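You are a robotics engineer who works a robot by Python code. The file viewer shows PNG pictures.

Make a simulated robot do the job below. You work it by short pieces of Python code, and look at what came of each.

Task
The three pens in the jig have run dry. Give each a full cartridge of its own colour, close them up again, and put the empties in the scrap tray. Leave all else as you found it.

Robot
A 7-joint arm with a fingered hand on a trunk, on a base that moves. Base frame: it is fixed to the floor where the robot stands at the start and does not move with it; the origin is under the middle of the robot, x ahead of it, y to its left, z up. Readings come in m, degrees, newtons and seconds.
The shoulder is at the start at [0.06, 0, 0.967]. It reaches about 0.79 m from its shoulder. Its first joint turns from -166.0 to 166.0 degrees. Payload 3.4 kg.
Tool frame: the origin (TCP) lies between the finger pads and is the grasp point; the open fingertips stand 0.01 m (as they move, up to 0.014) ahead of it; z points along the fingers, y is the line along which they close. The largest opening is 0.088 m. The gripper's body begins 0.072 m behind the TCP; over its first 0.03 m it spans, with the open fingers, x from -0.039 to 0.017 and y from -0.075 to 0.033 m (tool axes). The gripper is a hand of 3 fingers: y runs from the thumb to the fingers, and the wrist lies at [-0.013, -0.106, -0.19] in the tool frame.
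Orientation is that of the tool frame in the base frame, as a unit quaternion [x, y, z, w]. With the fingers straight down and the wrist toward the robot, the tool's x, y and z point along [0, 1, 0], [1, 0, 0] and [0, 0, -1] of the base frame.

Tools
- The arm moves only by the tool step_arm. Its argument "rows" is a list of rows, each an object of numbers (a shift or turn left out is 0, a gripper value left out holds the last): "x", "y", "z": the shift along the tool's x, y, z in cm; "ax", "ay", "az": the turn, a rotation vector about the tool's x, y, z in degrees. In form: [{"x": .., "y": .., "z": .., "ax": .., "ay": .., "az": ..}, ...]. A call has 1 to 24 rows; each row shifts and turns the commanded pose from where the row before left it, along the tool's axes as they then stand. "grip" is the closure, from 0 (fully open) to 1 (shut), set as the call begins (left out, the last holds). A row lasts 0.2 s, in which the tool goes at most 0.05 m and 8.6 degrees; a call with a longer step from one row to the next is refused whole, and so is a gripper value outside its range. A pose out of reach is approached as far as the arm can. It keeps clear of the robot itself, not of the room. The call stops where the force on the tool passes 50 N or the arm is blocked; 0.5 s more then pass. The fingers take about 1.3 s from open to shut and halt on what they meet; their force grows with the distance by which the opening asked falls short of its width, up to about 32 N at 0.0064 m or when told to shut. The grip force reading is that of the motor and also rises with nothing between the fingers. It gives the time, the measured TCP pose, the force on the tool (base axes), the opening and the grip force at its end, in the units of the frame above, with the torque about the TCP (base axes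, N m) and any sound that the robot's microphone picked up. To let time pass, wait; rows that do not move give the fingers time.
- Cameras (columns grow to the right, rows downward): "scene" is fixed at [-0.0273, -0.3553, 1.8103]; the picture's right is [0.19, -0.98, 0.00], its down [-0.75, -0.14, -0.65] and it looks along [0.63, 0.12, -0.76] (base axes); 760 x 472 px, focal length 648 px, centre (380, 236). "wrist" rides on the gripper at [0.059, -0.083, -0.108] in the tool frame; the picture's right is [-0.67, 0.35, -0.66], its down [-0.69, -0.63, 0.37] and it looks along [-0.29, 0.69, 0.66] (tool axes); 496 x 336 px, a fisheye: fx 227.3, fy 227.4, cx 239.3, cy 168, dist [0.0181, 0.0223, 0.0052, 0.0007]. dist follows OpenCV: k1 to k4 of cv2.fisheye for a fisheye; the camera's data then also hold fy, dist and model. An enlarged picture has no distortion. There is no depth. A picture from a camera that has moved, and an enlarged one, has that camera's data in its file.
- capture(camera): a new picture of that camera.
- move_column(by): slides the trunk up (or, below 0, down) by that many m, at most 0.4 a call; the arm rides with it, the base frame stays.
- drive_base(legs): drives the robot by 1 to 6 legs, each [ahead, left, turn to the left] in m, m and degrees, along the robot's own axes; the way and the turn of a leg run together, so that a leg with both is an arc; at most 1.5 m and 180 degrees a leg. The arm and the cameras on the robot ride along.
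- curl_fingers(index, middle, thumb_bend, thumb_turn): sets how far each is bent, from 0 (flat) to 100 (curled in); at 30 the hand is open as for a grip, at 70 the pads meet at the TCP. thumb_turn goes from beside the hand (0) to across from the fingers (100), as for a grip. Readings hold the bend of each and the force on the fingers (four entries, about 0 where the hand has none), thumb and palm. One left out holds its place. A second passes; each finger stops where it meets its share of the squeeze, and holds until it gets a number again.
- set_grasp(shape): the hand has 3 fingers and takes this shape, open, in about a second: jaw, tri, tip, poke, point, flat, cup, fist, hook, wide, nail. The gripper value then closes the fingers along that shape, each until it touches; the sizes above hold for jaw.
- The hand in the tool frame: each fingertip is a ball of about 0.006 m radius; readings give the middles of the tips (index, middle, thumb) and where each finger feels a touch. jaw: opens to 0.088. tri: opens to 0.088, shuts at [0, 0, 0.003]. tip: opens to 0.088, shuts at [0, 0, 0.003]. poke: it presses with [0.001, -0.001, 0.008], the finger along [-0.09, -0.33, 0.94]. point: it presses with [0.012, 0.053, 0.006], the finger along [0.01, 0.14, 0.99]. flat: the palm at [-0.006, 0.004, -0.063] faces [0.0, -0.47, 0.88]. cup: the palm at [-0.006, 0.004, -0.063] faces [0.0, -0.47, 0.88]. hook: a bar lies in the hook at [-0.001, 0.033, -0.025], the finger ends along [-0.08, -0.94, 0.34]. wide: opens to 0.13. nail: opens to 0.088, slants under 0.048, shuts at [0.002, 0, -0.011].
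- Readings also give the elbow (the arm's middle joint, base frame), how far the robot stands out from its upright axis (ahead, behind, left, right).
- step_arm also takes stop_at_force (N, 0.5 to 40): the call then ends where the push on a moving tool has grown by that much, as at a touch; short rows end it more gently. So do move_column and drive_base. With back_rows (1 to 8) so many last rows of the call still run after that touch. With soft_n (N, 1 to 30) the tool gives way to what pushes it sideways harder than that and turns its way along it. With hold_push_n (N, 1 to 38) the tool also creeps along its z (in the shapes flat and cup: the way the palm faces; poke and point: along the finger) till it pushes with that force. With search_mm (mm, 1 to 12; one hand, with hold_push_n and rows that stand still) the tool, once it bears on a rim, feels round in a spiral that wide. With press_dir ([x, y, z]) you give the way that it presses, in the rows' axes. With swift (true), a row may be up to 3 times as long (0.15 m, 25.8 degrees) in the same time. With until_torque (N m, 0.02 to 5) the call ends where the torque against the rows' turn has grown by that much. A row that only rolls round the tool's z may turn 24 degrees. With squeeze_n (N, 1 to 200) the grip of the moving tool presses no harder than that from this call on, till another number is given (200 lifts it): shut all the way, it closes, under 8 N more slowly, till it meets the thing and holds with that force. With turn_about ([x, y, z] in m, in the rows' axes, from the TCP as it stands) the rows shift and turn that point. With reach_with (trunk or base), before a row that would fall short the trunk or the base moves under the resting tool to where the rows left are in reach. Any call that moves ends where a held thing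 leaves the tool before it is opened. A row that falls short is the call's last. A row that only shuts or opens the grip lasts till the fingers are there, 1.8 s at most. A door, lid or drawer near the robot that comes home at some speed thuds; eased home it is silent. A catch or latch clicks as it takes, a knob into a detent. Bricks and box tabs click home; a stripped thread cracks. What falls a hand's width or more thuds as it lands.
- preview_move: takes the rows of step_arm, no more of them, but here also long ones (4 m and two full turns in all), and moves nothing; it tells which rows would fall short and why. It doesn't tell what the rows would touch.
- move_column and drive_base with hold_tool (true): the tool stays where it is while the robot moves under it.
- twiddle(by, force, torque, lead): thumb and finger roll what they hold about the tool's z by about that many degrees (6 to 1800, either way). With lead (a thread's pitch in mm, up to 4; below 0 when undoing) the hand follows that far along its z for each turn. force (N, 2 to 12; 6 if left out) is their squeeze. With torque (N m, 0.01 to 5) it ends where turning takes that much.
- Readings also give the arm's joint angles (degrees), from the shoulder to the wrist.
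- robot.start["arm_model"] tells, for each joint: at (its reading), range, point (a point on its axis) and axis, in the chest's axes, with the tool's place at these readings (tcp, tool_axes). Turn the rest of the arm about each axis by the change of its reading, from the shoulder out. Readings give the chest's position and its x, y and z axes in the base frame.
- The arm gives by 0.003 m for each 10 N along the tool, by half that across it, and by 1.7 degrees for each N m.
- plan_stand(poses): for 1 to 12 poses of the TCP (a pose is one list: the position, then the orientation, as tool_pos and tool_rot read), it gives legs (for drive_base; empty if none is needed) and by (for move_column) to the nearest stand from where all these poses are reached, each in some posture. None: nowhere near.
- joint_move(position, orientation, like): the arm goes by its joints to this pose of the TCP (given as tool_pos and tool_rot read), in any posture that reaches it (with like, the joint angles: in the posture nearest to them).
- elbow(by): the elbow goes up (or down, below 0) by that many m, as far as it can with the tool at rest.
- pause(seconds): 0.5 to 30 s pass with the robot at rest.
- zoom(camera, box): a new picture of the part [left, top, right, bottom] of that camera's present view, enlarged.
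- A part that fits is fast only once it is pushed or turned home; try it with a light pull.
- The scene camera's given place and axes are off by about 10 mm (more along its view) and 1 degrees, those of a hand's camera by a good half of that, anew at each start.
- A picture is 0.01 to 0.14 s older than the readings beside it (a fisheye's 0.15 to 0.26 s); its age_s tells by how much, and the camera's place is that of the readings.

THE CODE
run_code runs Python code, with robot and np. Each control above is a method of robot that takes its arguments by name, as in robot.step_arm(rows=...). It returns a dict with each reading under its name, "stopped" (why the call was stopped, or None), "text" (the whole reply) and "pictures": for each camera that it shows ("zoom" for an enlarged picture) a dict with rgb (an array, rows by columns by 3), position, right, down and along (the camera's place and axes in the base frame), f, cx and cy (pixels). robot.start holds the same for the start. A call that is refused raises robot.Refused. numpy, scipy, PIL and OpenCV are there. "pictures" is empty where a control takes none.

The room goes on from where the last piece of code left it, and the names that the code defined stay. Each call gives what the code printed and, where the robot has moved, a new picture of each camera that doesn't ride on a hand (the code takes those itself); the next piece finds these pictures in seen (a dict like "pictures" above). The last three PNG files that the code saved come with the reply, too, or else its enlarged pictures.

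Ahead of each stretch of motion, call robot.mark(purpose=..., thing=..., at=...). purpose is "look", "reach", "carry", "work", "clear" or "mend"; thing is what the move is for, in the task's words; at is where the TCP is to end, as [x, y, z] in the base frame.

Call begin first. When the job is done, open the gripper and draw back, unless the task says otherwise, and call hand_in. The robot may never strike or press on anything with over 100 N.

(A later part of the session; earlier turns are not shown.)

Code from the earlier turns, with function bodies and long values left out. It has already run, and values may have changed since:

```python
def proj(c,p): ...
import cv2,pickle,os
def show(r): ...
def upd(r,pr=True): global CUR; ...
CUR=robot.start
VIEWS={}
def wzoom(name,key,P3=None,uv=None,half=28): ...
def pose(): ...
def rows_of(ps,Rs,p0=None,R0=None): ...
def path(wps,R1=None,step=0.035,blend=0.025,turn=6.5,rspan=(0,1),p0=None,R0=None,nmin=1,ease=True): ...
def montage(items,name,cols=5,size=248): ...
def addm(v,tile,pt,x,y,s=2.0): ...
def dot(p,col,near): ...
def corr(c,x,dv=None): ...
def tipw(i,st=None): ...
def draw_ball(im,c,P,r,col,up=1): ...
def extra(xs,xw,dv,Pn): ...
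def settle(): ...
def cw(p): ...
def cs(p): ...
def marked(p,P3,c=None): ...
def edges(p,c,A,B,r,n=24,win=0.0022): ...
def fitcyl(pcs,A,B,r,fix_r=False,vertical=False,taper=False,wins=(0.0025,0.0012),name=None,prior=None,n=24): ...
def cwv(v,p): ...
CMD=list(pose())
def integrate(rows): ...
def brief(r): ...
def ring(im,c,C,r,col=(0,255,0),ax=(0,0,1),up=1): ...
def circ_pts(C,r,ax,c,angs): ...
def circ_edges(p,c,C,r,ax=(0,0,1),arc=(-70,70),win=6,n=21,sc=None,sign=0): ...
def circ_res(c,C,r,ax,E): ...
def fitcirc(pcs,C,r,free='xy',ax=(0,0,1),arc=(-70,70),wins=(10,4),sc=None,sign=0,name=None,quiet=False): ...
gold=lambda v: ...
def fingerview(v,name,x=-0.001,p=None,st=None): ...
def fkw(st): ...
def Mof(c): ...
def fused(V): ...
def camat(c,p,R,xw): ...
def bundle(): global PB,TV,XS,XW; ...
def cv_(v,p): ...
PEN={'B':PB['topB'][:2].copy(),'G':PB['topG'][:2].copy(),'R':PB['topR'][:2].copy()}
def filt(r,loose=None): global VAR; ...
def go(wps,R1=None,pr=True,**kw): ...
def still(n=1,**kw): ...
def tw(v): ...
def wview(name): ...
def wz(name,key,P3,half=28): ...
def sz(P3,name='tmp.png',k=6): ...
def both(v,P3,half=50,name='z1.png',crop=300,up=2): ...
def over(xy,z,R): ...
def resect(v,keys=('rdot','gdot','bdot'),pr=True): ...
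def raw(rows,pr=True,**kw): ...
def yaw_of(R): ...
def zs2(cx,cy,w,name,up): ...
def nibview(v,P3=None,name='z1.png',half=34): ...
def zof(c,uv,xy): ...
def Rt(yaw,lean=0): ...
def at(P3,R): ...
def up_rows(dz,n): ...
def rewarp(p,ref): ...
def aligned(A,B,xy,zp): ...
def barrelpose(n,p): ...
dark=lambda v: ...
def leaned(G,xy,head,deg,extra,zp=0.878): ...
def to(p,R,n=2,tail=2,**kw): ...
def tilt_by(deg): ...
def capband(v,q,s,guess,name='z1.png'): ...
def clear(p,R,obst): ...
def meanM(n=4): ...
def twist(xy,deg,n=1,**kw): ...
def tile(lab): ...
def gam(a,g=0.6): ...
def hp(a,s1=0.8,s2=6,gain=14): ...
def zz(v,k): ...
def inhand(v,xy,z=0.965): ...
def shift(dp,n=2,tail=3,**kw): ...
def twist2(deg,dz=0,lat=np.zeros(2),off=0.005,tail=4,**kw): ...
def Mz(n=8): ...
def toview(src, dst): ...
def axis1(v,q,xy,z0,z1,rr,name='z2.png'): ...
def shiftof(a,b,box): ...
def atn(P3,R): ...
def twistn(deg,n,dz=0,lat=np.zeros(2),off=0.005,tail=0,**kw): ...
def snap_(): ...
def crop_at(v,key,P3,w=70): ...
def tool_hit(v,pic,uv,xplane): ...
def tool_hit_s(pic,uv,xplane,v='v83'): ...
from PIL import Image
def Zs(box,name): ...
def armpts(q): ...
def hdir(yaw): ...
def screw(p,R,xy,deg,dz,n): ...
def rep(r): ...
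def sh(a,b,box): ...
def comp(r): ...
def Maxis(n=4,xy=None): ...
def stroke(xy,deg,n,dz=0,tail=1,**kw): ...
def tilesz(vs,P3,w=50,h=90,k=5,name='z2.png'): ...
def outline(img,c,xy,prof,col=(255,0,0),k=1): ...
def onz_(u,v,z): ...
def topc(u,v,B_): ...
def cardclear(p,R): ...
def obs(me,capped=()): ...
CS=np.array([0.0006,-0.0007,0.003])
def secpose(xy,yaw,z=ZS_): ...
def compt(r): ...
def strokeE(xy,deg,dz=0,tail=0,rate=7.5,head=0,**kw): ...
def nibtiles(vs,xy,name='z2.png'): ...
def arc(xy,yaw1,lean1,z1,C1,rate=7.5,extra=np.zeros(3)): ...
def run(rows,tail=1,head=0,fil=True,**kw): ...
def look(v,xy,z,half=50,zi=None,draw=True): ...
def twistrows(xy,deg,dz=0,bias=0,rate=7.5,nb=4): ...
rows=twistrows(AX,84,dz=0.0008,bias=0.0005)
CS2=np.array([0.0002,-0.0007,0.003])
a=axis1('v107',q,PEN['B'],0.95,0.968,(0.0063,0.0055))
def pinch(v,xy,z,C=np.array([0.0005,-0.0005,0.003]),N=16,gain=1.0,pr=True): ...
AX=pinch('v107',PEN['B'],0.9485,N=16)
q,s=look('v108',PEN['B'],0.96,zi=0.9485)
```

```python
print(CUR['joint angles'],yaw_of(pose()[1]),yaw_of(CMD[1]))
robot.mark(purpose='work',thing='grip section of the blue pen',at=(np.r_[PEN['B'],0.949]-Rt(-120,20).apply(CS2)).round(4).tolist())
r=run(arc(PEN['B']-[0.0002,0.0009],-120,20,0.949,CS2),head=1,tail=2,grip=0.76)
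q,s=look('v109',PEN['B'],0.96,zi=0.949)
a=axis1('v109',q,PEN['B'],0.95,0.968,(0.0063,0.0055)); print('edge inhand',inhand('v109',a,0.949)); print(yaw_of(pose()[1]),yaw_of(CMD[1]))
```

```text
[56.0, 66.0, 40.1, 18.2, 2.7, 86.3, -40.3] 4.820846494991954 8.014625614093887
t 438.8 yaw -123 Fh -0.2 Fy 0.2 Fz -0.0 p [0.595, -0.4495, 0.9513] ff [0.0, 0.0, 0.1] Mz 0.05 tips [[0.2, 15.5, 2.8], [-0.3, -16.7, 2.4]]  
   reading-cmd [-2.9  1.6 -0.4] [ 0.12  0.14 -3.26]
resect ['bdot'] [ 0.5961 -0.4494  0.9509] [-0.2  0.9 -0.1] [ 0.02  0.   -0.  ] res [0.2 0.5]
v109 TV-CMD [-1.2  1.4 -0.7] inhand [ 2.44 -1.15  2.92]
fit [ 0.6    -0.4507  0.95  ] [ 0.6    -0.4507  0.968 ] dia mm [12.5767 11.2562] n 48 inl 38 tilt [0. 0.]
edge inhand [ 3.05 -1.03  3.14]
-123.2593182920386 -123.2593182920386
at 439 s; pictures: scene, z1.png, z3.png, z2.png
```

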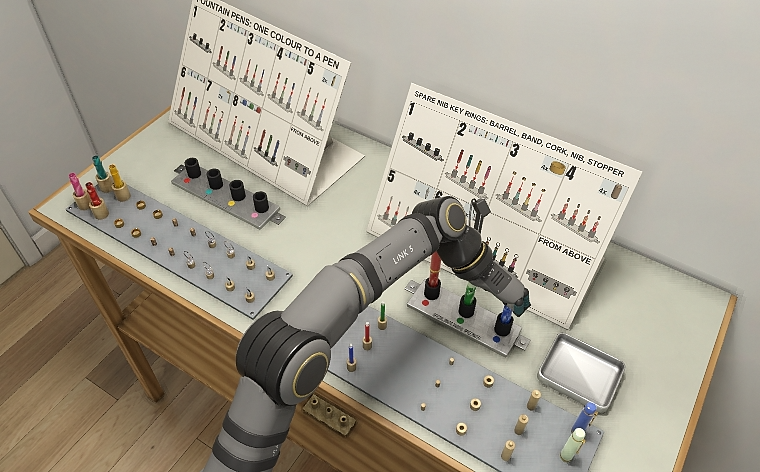

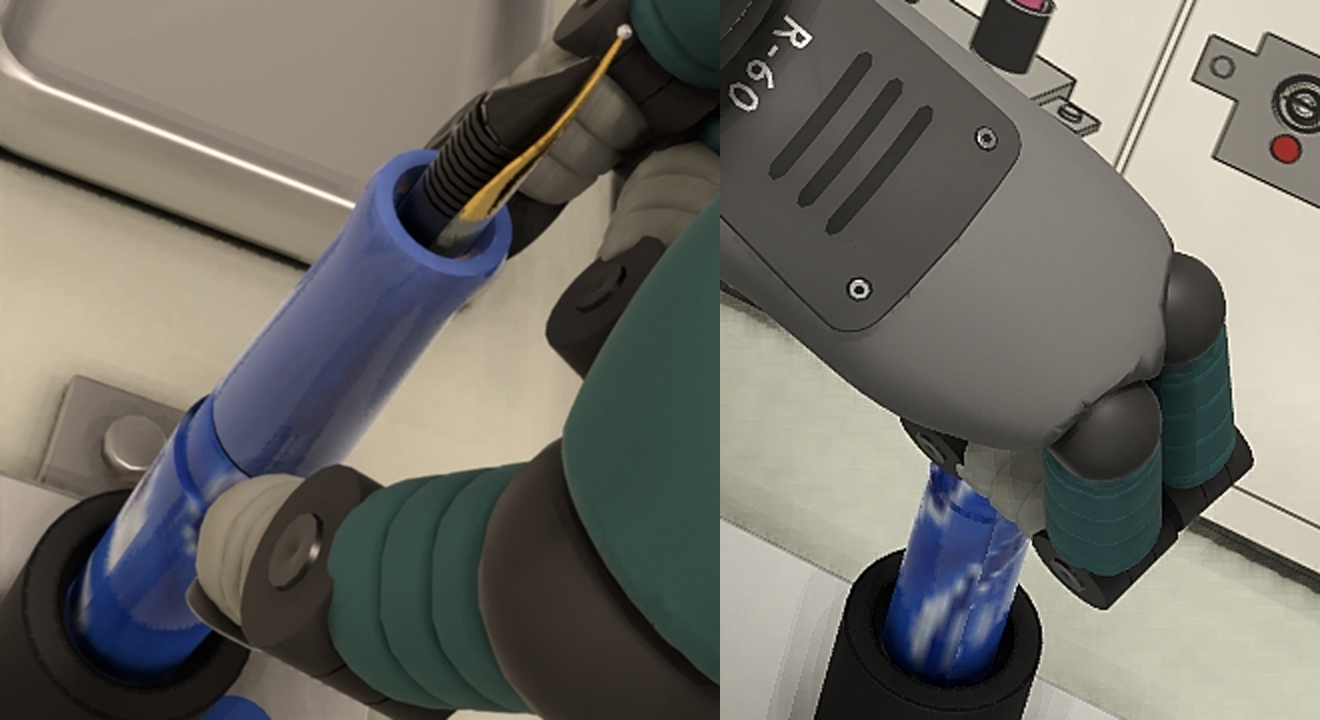

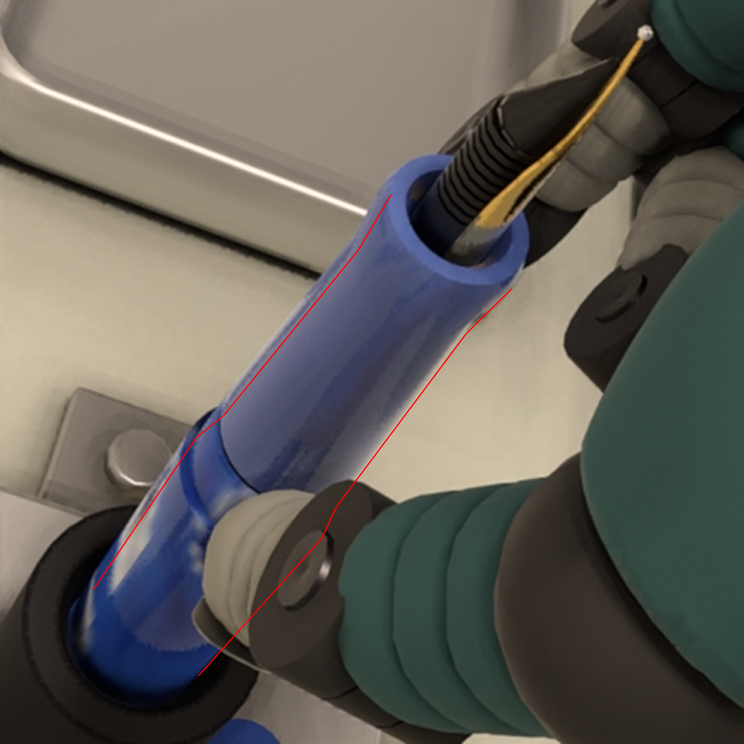

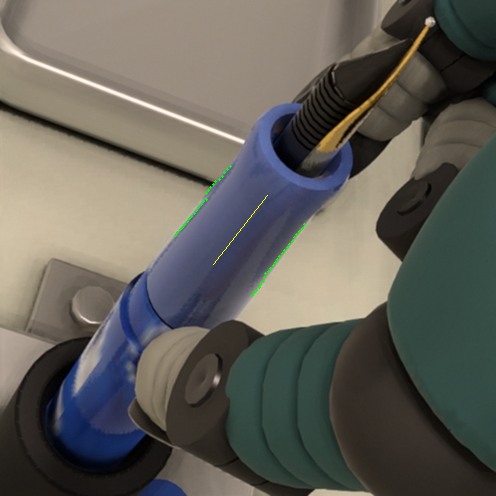

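```python
robot.mark(purpose='work',thing='grip section of the blue pen',at=(np.r_[PEN['B'],0.951]-Rt(1,20).apply(CS)).round(4).tolist())
AX=pinch('v109',(a+PEN['B'])/2,0.949,N=16)
r=run(twistrows(AX,124,dz=0.003),fil=False,tail=2)
q,s=look('v110',PEN['B'],0.96,zi=0.949)
nibtiles(['v109','v110'],PEN['B'])
```

```text
shift [ 2.1 -0.7  0. ] t 440.2 yaw -123 Fh -0.1 Fy -0.3 Fz 0.1 p [0.5982, -0.4503, 0.9507] ff [13.9, 0.0, 14.5] Mz 0.02 tips [[1.4, 9.3, 2.6], [-1.5, -11.6, 1.6]]  
t 444.4 yaw 1 Fh 1.4 Fy -0.4 Fz -2.2 p [0.5997, -0.4536, 0.9524] ff [13.6, 0.0, 12.7] Mz 0.01 tips [[1.4, 9.3, 2.6], [0.0, -10.0, 1.6]]  
resect ['rdot', 'gdot', 'bdot'] [ 0.6006 -0.4536  0.9522] [ 0.   0.1 -1.3] [-0.01 -0.   -0.12] res [ 2.3  0.2 -0.  -0.2 -2.3  0.3]
v110 TV-CMD [-0.9 -0.3 -2.4] inhand [ 2.12 -1.04  4.15]
at 444 s; pictures: scene, z1.png, z3.png, z2.png
```

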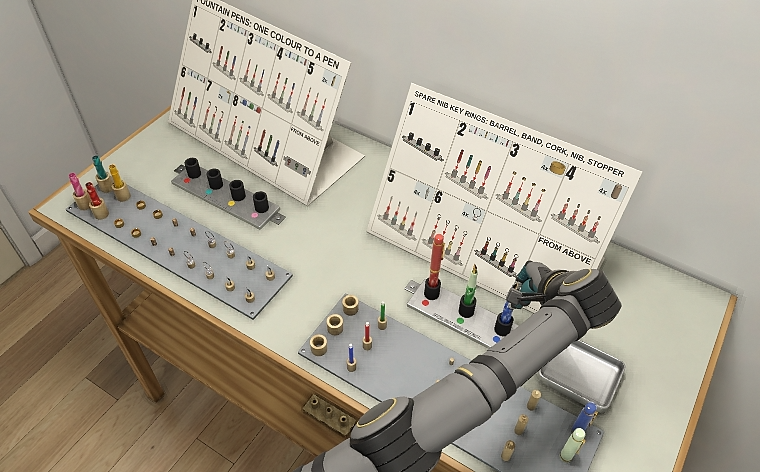

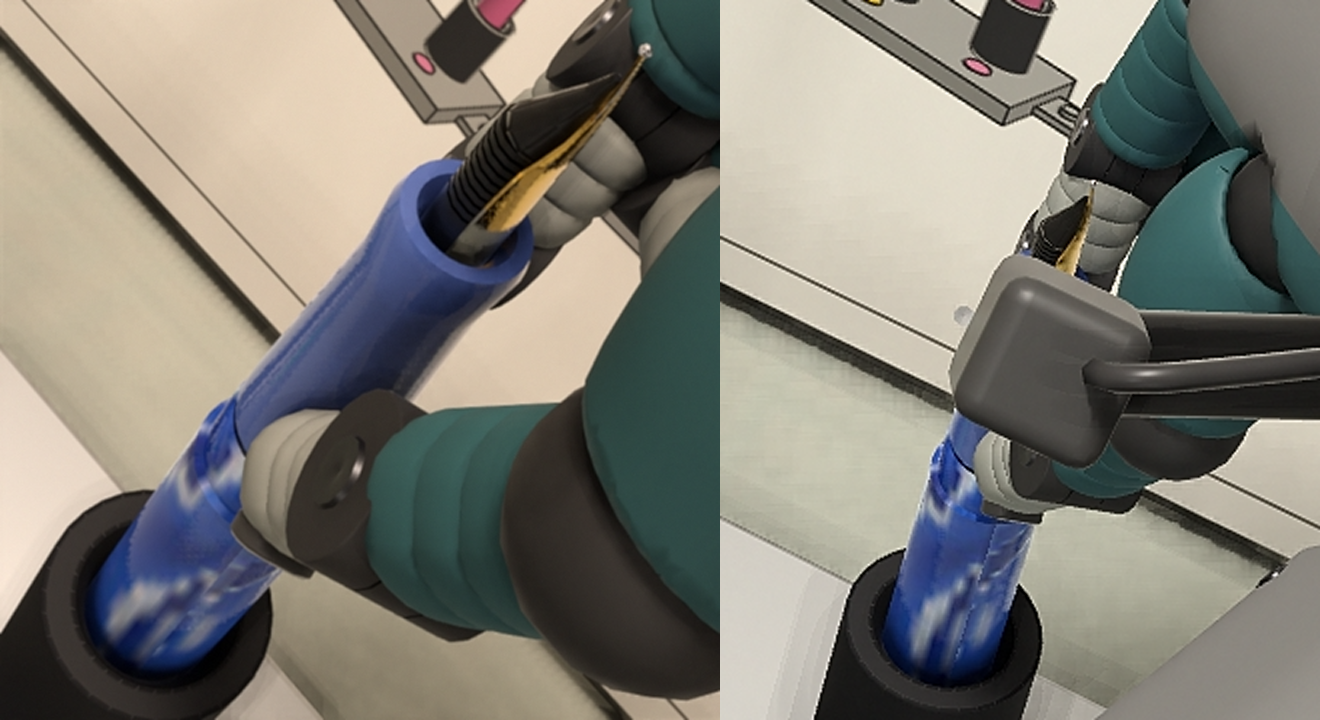

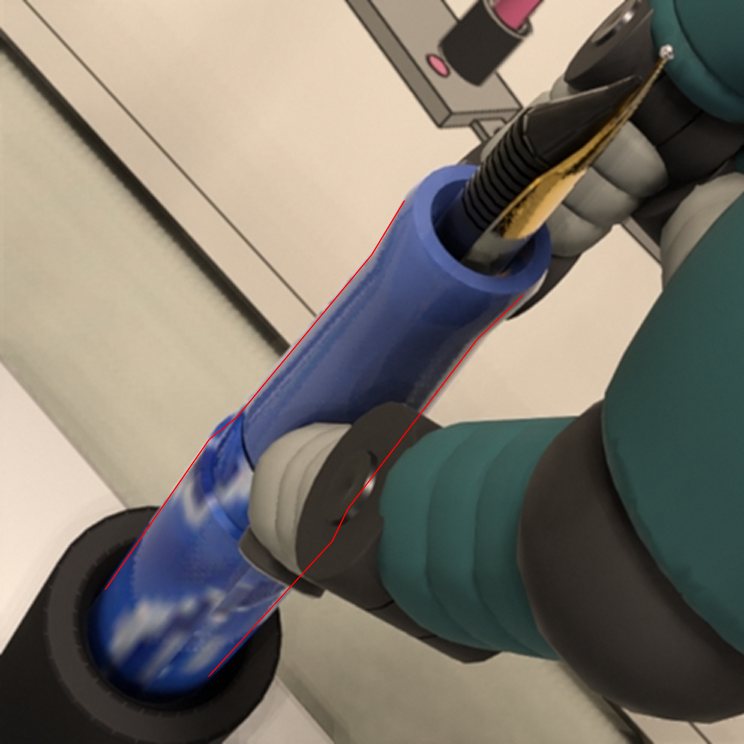

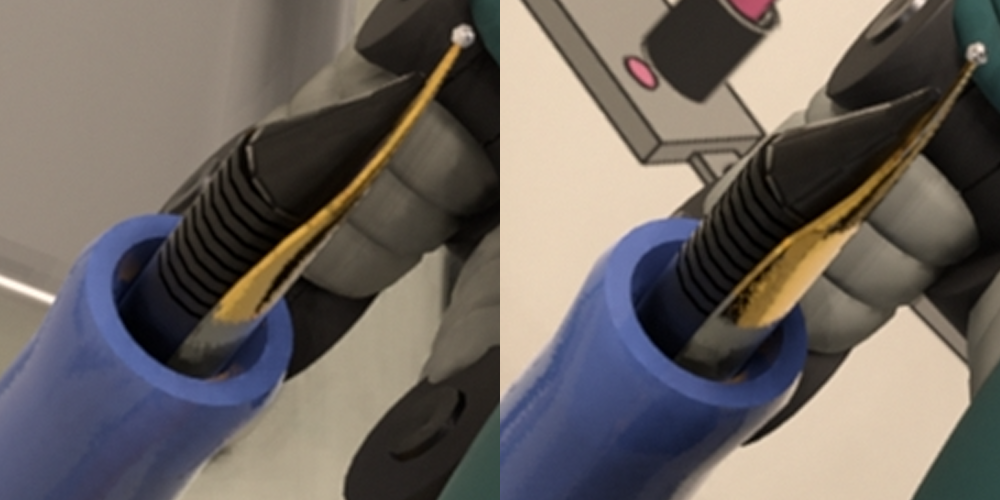

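```python
VN=[110]
def nv(): VN[0]+=1; return 'v%d'%VN[0]
OFFB=np.array([-0.0002,-0.0007])
def cycle(k,y0,y1,z,lean=20,N=16,dz=0.003,name='',off=np.zeros(2),zr=(0.95,0.968)):
    xy=PEN[k]; nm={'B':'blue','G':'green','R':'red'}[k]
    robot.mark(purpose='work',thing='grip section of the %s pen'%nm,at=(np.r_[xy,z]-Rt(y1,lean).apply(CS)).round(4).tolist())
    r=run(arc(xy+off,y0,lean,z,CS2),head=1,tail=1,grip=0.76)
    v=nv(); q,s=look(v,xy,0.96,zi=z,draw=False)
    a=axis1(v,q,xy,zr[0],zr[1],(0.0063,0.0055))
    if np.linalg.norm(a-xy)>0.0015: print('edge fit off',a-xy); a=xy
    AX=pinch(v,(a+xy)/2,z,N=N)
    r=run(twistrows(AX,y1-y0,dz=dz),fil=False,tail=2)
    v2=nv(); q,s=look(v2,xy,0.96,zi=z,draw=False); nibtiles([v,v2],xy)
    return r
r=cycle('B',-122,2,0.9495,off=OFFB)
```

```text
t 449.5 yaw -122 Fh 0.2 Fy -0.0 Fz 0.0 p [0.596, -0.4503, 0.9498] ff [0.1, 0.0, 0.1] Mz 0.01 tips [[-0.3, 16.1, 4.1], [-0.2, -16.6, 2.6]]  
   reading-cmd [-1.9  0.6 -2.5] [-0.27 -0.53 -0.07]
resect ['bdot'] [ 0.5961 -0.4504  0.9511] [-0.4  0.3  0.1] [ 0.01  0.01 -0.  ] res [0.3 0.1]
v111 TV-CMD [-1.5  0.3 -0.6] inhand [ 2.06 -2.03  2.53]
fit [ 0.5997 -0.4504  0.95  ] [ 0.5997 -0.4504  0.968 ] dia mm [12.7834 11.1006] n 48 inl 40 tilt [0. 0.]
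shift [2.  0.5 0. ] t 450.9 yaw -122 Fh -0.8 Fy 0.7 Fz 0.2 p [0.5967, -0.4496, 0.9501] ff [15.4, 0.0, 14.1] Mz -0.02 tips [[2.5, 8.9, 3.2], [-1.4, -11.3, 2.0]]  
t 455.1 yaw 2 Fh -4.6 Fy 1.1 Fz -1.4 p [0.5998, -0.454, 0.9502] ff [15.6, 0.1, 13.6] Mz -0.02 tips [[2.6, 7.7, 2.5], [2.1, -11.7, 2.1]]  
resect ['rdot', 'gdot', 'bdot'] [ 0.6007 -0.4539  0.9517] [-0.3 -0.6 -1.4] [-0.05  0.01 -0.04] res [ 1.2  0.8  0.   0.2 -1.1 -0.1]
v112 TV-CMD [-0.9 -1.8 -3.1] inhand [ 2.77 -1.09  3.25]
at 455 s; pictures: scene, z1.png, z2.png
```

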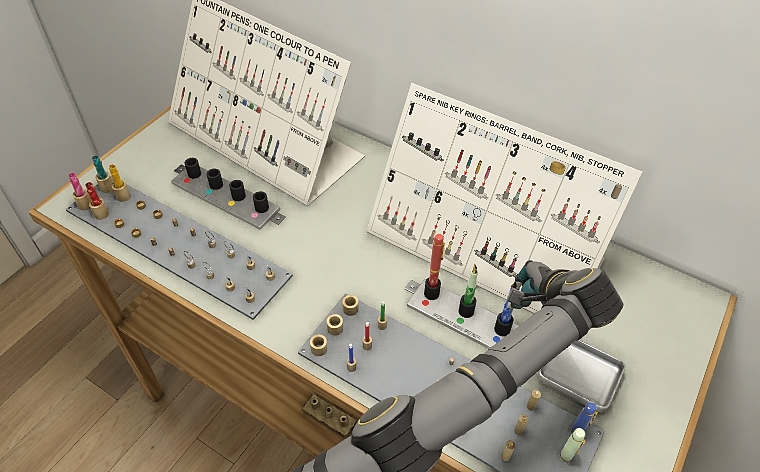

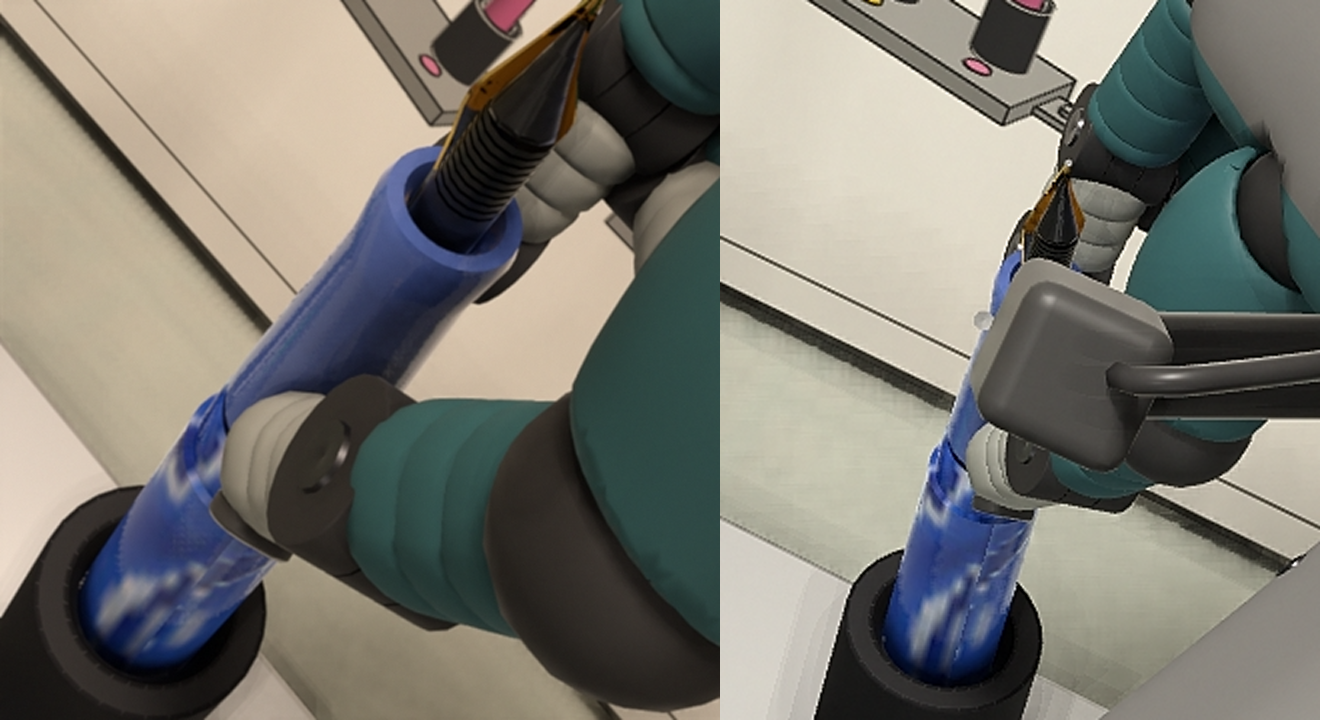

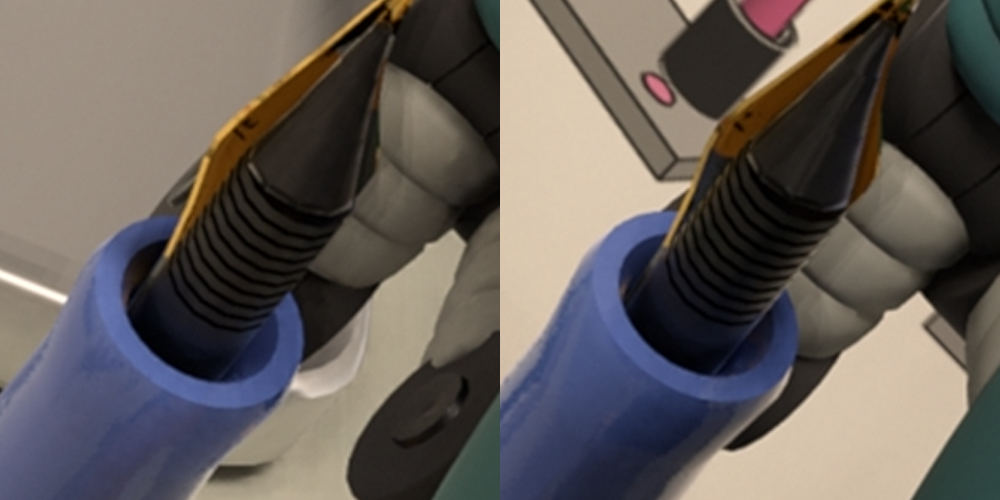

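```python
CMD[0]=CMD[0]+np.array([-0.0013,0.0003,-0.0007])
r=cycle('B',-122,2,0.9495,off=np.array([0,-0.0003]),dz=0.004)
```

```text
t 461.2 yaw -122 Fh -0.5 Fy 0.2 Fz 0.5 p [0.5978, -0.45, 0.95] ff [0.0, 0.1, 0.0] Mz -0.01 tips [[-0.4, 16.4, 2.3], [0.8, -17.3, 2.1]]  
   reading-cmd [-0.3  0.5 -2.2] [-0.06 -0.12  0.03]
resect ['bdot'] [ 0.5985 -0.45    0.951 ] [ 0.8  0.2 -0.4] [ 0.   -0.02 -0.  ] res [-0.5  0.2]
v113 TV-CMD [ 0.4  0.4 -0.8] inhand [ 0.45 -0.37  1.73]
fit [ 0.5997 -0.4504  0.95  ] [ 0.5997 -0.4504  0.968 ] dia mm [12.7434 11.2147] n 48 inl 40 tilt [0. 0.]
shift [-0.4  0.1  0. ] t 463.1 yaw -122 Fh 1.0 Fy -0.4 Fz 0.2 p [0.5963, -0.4504, 0.9499] ff [14.7, 0.1, 14.8] Mz -0.05 tips [[1.0, 9.1, 2.1], [-0.2, -10.6, 1.5]]  
t 467.2 yaw 2 Fh 2.2 Fy -1.5 Fz -4.2 p [0.5992, -0.4524, 0.9525] ff [13.3, 0.0, 13.3] Mz -0.01 tips [[1.0, 9.1, 2.1], [-0.2, -10.6, 1.5]]  
resect ['gdot', 'bdot'] [ 0.6006 -0.4526  0.9537] [ 1.  -0.1 -0.4] [ 0.   -0.02 -0.06] res [ 2.4 -0.1 -2.  -0.1]
v114 TV-CMD [ 0.9 -0.4 -2. ] inhand [ 0.83 -1.03  4.81]
at 467 s; pictures: scene, z1.png, z2.png
```

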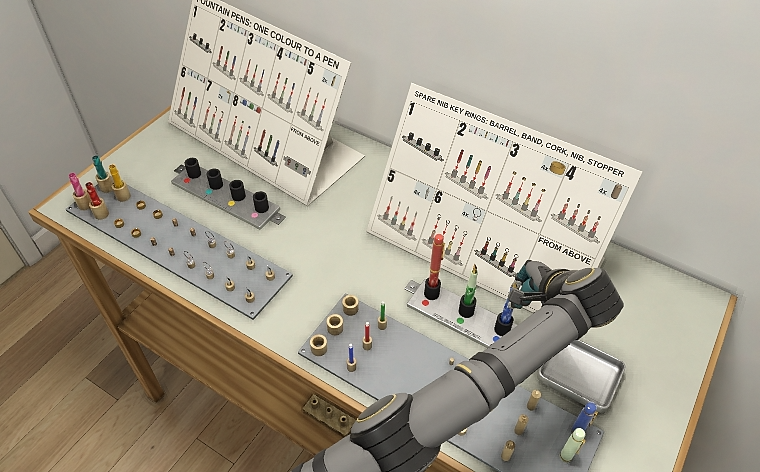

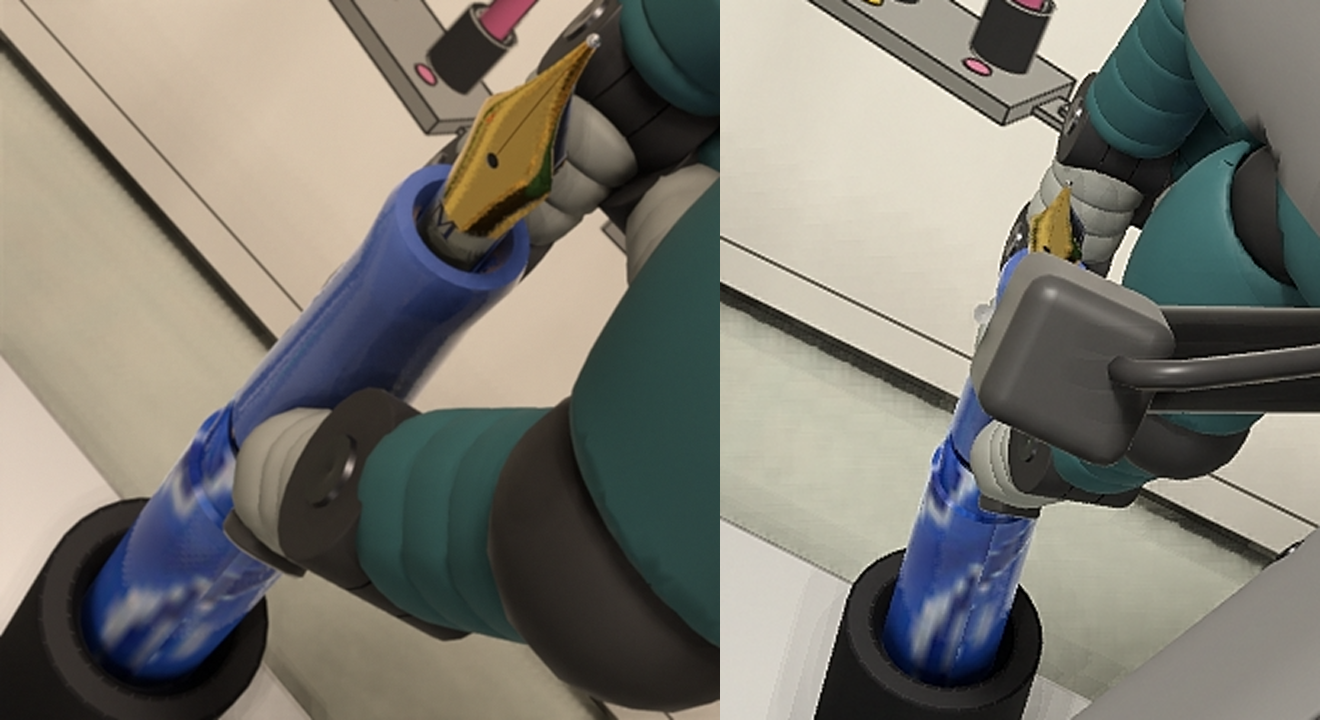

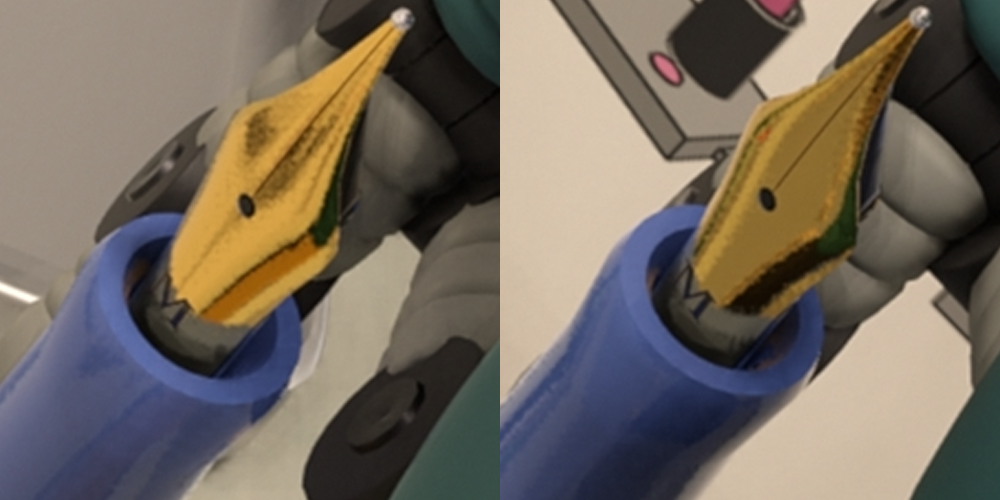

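```python
CMD[0]=CMD[0]+np.array([0,0,-0.0006])
r=cycle('B',-122,2,0.950,off=np.array([-0.0002,-0.0003]),dz=0.0035)
```

```text
t 472.7 yaw -122 Fh -0.2 Fy 0.1 Fz 0.8 p [0.5974, -0.451, 0.9513] ff [0.0, 0.1, 0.0] Mz 0.01 tips [[1.1, 15.9, 2.7], [0.3, -17.2, 2.3]]  
   reading-cmd [-0.5 -0.5 -1.4] [-0.09  0.26  0.14]
resect ['bdot'] [ 0.5984 -0.4507  0.9515] [ 0.6  0.1 -0.3] [ 0.   -0.01 -0.  ] res [-0.4  0.1]
v115 TV-CMD [ 0.6 -0.1 -0.9] inhand [ 0.13 -0.97  1.67]
fit [ 0.5999 -0.4506  0.95  ] [ 0.5999 -0.4506  0.968 ] dia mm [12.6608 11.0359] n 48 inl 39 tilt [0. 0.]
shift [-0.2  0.6  0. ] t 475.0 yaw -122 Fh 0.5 Fy -0.3 Fz 0.5 p [0.5973, -0.4506, 0.9514] ff [7.3, 0.0, 7.1] Mz 0.03 tips [[0.0, 9.7, 2.8], [1.6, -10.9, 1.7]]  
t 479.2 yaw 2 Fh 2.6 Fy -2.0 Fz -4.8 p [0.6006, -0.4535, 0.9545] ff [12.7, 0.0, 14.1] Mz 0.0 tips [[1.2, 9.2, 3.1], [1.6, -10.9, 1.7]]  
resect ['gdot', 'bdot'] [ 0.6006 -0.4522  0.9551] [ 0.6  0.4 -0.3] [ 0.01 -0.02 -0.04] res [ 1.4  0.  -1.4 -0.3]
v116 TV-CMD [ 0.9 -0.4 -0.9] inhand [ 0.18 -1.    5.46]
at 479 s; pictures: scene, z1.png, z2.png
```

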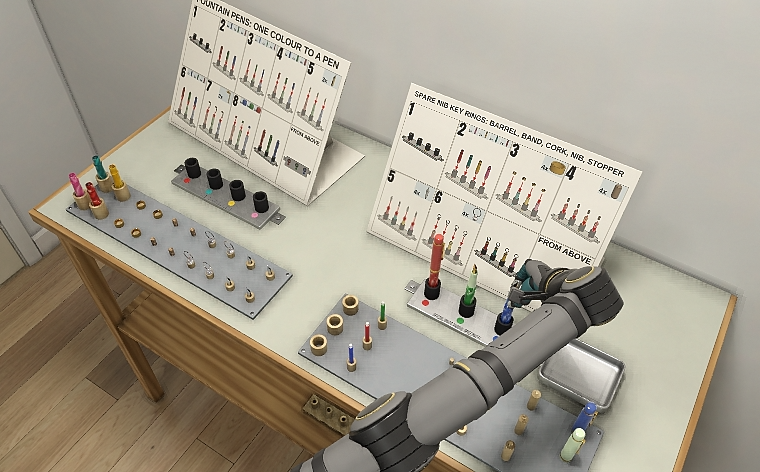

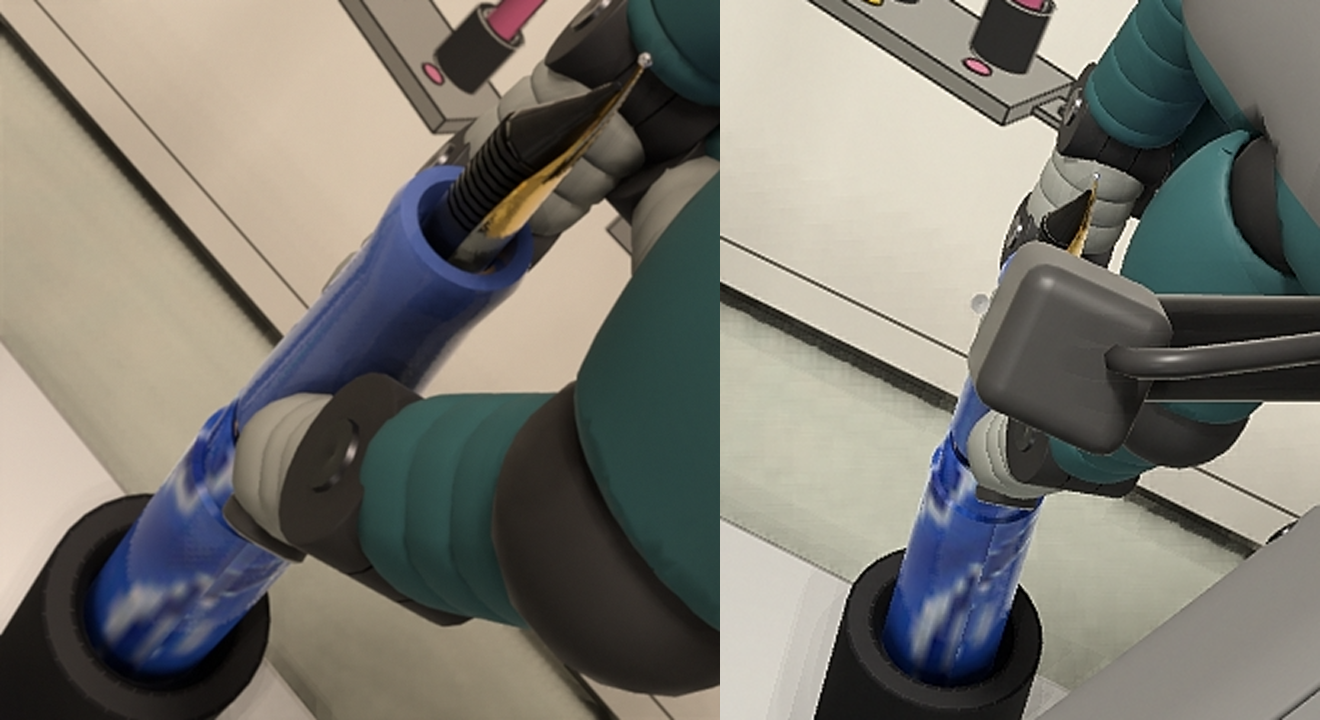

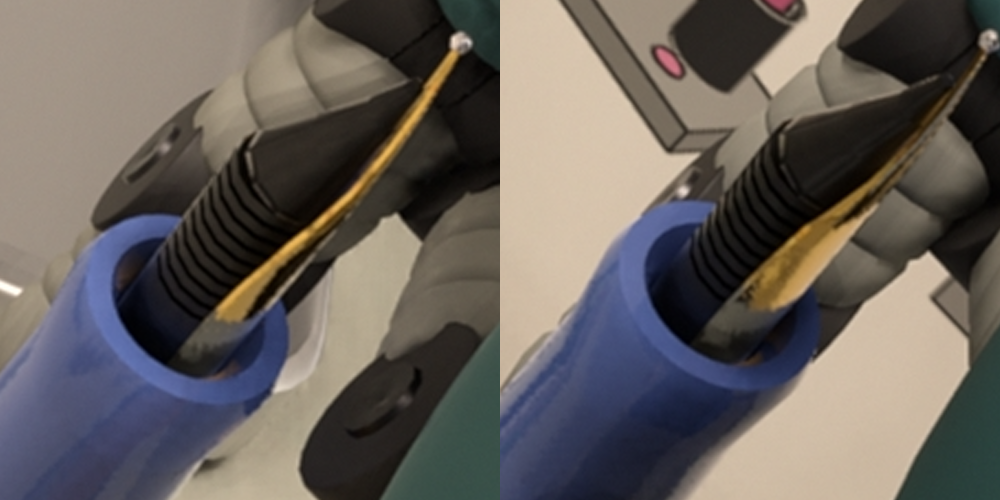

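```python
for i in range(3):
    r=cycle('B',-122,2,0.9505,off=np.array([-0.0003,-0.0001]),dz=0.0035)
    F=np.array(r['mean force'])
    if F[2]>-1.5 or np.hypot(F[0],F[1])>6.5 or r.get('heard') or min(r['finger forces'][0],r['finger forces'][4])<5: break
```

```text
t 485.2 yaw -122 Fh 0.2 Fy -0.1 Fz -0.6 p [0.5975, -0.4493, 0.9545] ff [0.0, 0.0, 0.0] Mz -0.01 tips [[-0.4, 17.2, 3.0], [-0.3, -17.7, 3.1]]  
   reading-cmd [-0.3  1.   1.2] [-0.29 -0.04  0.13]
resect ['bdot'] [ 0.5979 -0.4493  0.9536] [ 0.3  0.6 -0.2] [ 0.01 -0.01 -0.  ] res [-0.1  0.4]
v117 TV-CMD [0.1 0.8 0.1] inhand [ 0.71 -0.08  3.55]
fit [ 0.5997 -0.4504  0.95  ] [ 0.5997 -0.4504  0.968 ] dia mm [12.7406 11.1176] n 47 inl 41 tilt [0. 0.]
shift [ 0.2 -0.7  0. ] t 486.7 yaw -122 Fh -1.2 Fy 0.2 Fz 0.3 p [0.5974, -0.4512, 0.9535] ff [14.4, 0.0, 14.4] Mz 0.0 tips [[0.6, 9.2, 2.8], [0.5, -11.2, 1.5]]  
t 490.8 yaw 2 Fh -0.8 Fy -0.8 Fz -5.2 p [0.5995, -0.4539, 0.9548] ff [13.7, 0.0, 12.9] Mz -0.03 tips [[0.6, 9.2, 2.8], [0.7, -10.2, 2.3]]  
resect ['rdot', 'gdot', 'bdot'] [ 0.6004 -0.4533  0.9559] [ 0.5  0.2 -0.2] [ 0.02 -0.02 -0.14] res [ 2.2 -0.8  0.  -0.5 -1.9  1. ]
v118 TV-CMD [ 0.3 -0.8 -1.1] inhand [ 1.16 -0.8   6.14]
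t 496.4 yaw -122 Fh 0.6 Fy -0.2 Fz -0.1 p [0.5965, -0.4502, 0.9533] ff [0.0, 0.0, 0.1] Mz 0.0 tips [[-0.2, 18.2, 3.6], [0.3, -17.1, 1.9]]  
   reading-cmd [-1.3  0.1  0.1] [ 0.02 -0.26  0.06]
resect ['bdot'] [ 0.5973 -0.4505  0.9532] [ 0.3 -0.1 -0.1] [-0.   -0.01 -0.  ] res [-0.2 -0. ]
v119 TV-CMD [-0.3 -0.2 -0. ] inhand [ 0.7  -1.42  3.19]
fit [ 0.5997 -0.4504  0.95  ] [ 0.5997 -0.4504  0.968 ] dia mm [12.7954 10.8821] n 48 inl 38 tilt [0. 0.]
shift [0.8 0.6 0. ] t 498.3 yaw -122 Fh 0.0 Fy 0.5 Fz -0.1 p [0.5975, -0.4509, 0.9541] ff [14.3, 0.0, 13.5] Mz -0.03 tips [[1.0, 9.3, 2.8], [-0.1, -11.5, 2.0]]  
t 502.7 yaw 2 Fh 1.0 Fy -0.3 Fz -5.6 p [0.6005, -0.4536, 0.9556] ff [14.0, 0.0, 12.8] Mz 0.01 tips [[0.1, 7.8, 2.9], [1.7, -10.7, 1.9]]  
resect ['rdot', 'gdot', 'bdot'] [ 0.6009 -0.4532  0.9561] [ 0.5 -0.4 -0.4] [-0.02 -0.01 -0.02] res [ 0.5  0.4  0.1 -0.1 -0.3 -0.2]
v120 TV-CMD [ 0.5 -1.7 -0.7] inhand [ 0.98 -1.31  6.26]
t 508.6 yaw -122 Fh -0.2 Fy 0.5 Fz -0.5 p [0.597, -0.4498, 0.9543] ff [0.0, 0.1, 0.1] Mz 0.0 tips [[-0.3, 16.3, 4.2], [0.1, -16.8, 2.0]]  
   reading-cmd [-0.8  0.5  1. ] [ 0.05 -0.13  0.08]
resect ['bdot'] [ 0.5979 -0.4514  0.9538] [ 0.2 -1.2  0.2] [-0.02 -0.    0.  ] res [-0.2 -0.7]
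v121 TV-CMD [ 0.2 -1.3  0.3] inhand [-0.42 -1.89  3.33]
fit [ 0.5999 -0.4506  0.95  ] [ 0.5999 -0.4506  0.968 ] dia mm [12.8987 10.9333] n 48 inl 41 tilt [0. 0.]
shift [0.3 1.4 0. ] t 510.0 yaw -122 Fh -0.4 Fy 1.1 Fz 0.3 p [0.5966, -0.4491, 0.9537] ff [14.7, 0.0, 13.2] Mz -0.04 tips [[2.4, 8.5, 3.4], [-0.8, -11.4, 2.1]]  
t 514.2 yaw 2 Fh -0.9 Fy 1.6 Fz -2.5 p [0.5995, -0.4531, 0.9567] ff [15.1, 0.0, 13.6] Mz -0.04 tips [[1.3, 8.9, 4.1], [0.3, -9.6, 2.4]]  
resect ['gdot', 'bdot'] [ 0.5999 -0.4521  0.9563] [ 0.4 -0.1 -0.3] [-0.   -0.01 -0.02] res [ 0.9  0.3 -0.8 -0.3]
v122 TV-CMD [-0.1 -1.5 -0.6] inhand [-0.25 -0.34  6.1 ]
at 514 s; pictures: scene, z1.png, z2.png
```

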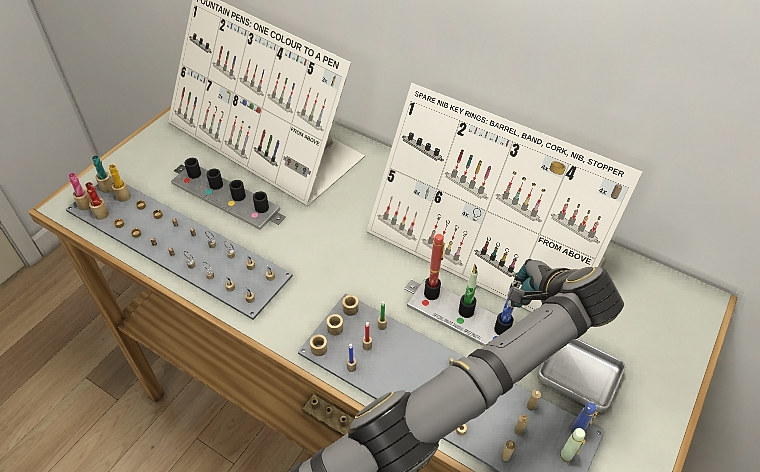

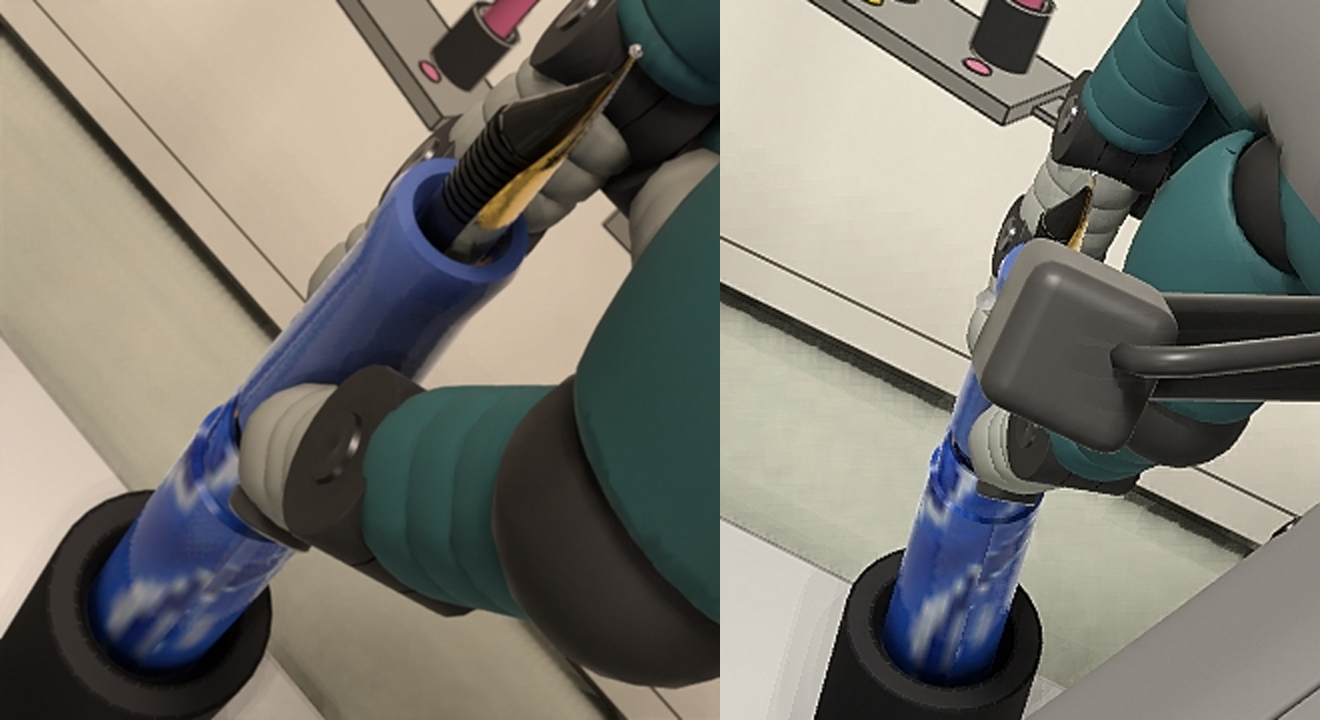

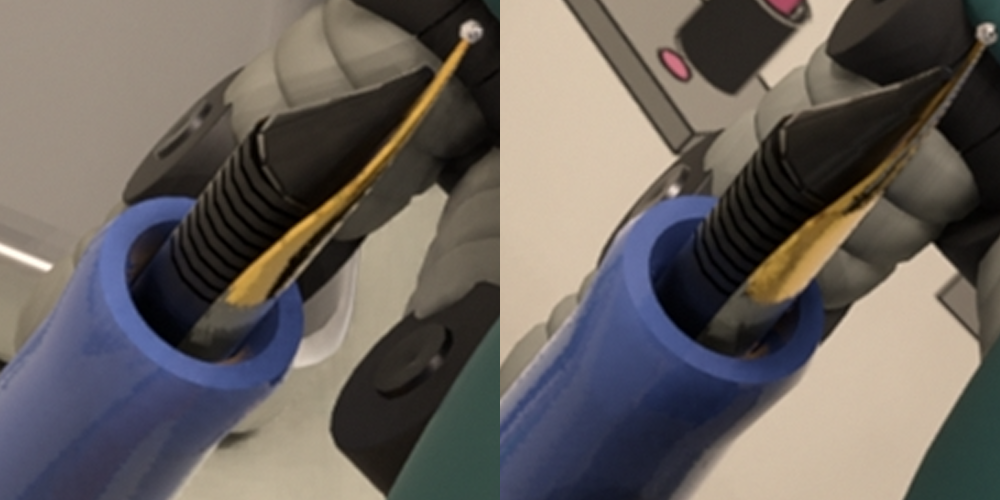

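```python
def ptiles(vs,P3,k=2.6,sz_=380,name='z2.png',marks=()):
    out=[]
    for v in vs:
        q_=VIEWS[v]['zooms']['a']; c_=cv_(v,q_); u,vv=proj(c_,P3); M=np.float32([[k,0,sz_/2-k*u],[0,k,sz_/2-k*vv]])
        im=cv2.warpAffine(q_['rgb'],M,(sz_,sz_),flags=cv2.INTER_CUBIC); out.append(im)
    return np.hstack(out)
Image.fromarray(np.vstack([ptiles(['v107','v113','v119','v121'],np.r_[PEN['B'],0.939]),ptiles(['v107','v113','v119','v121'],np.r_[PEN['B'],0.977],k=1.8)])).save('z2.png')
```

```text
at 514 s; pictures: z2.png
```

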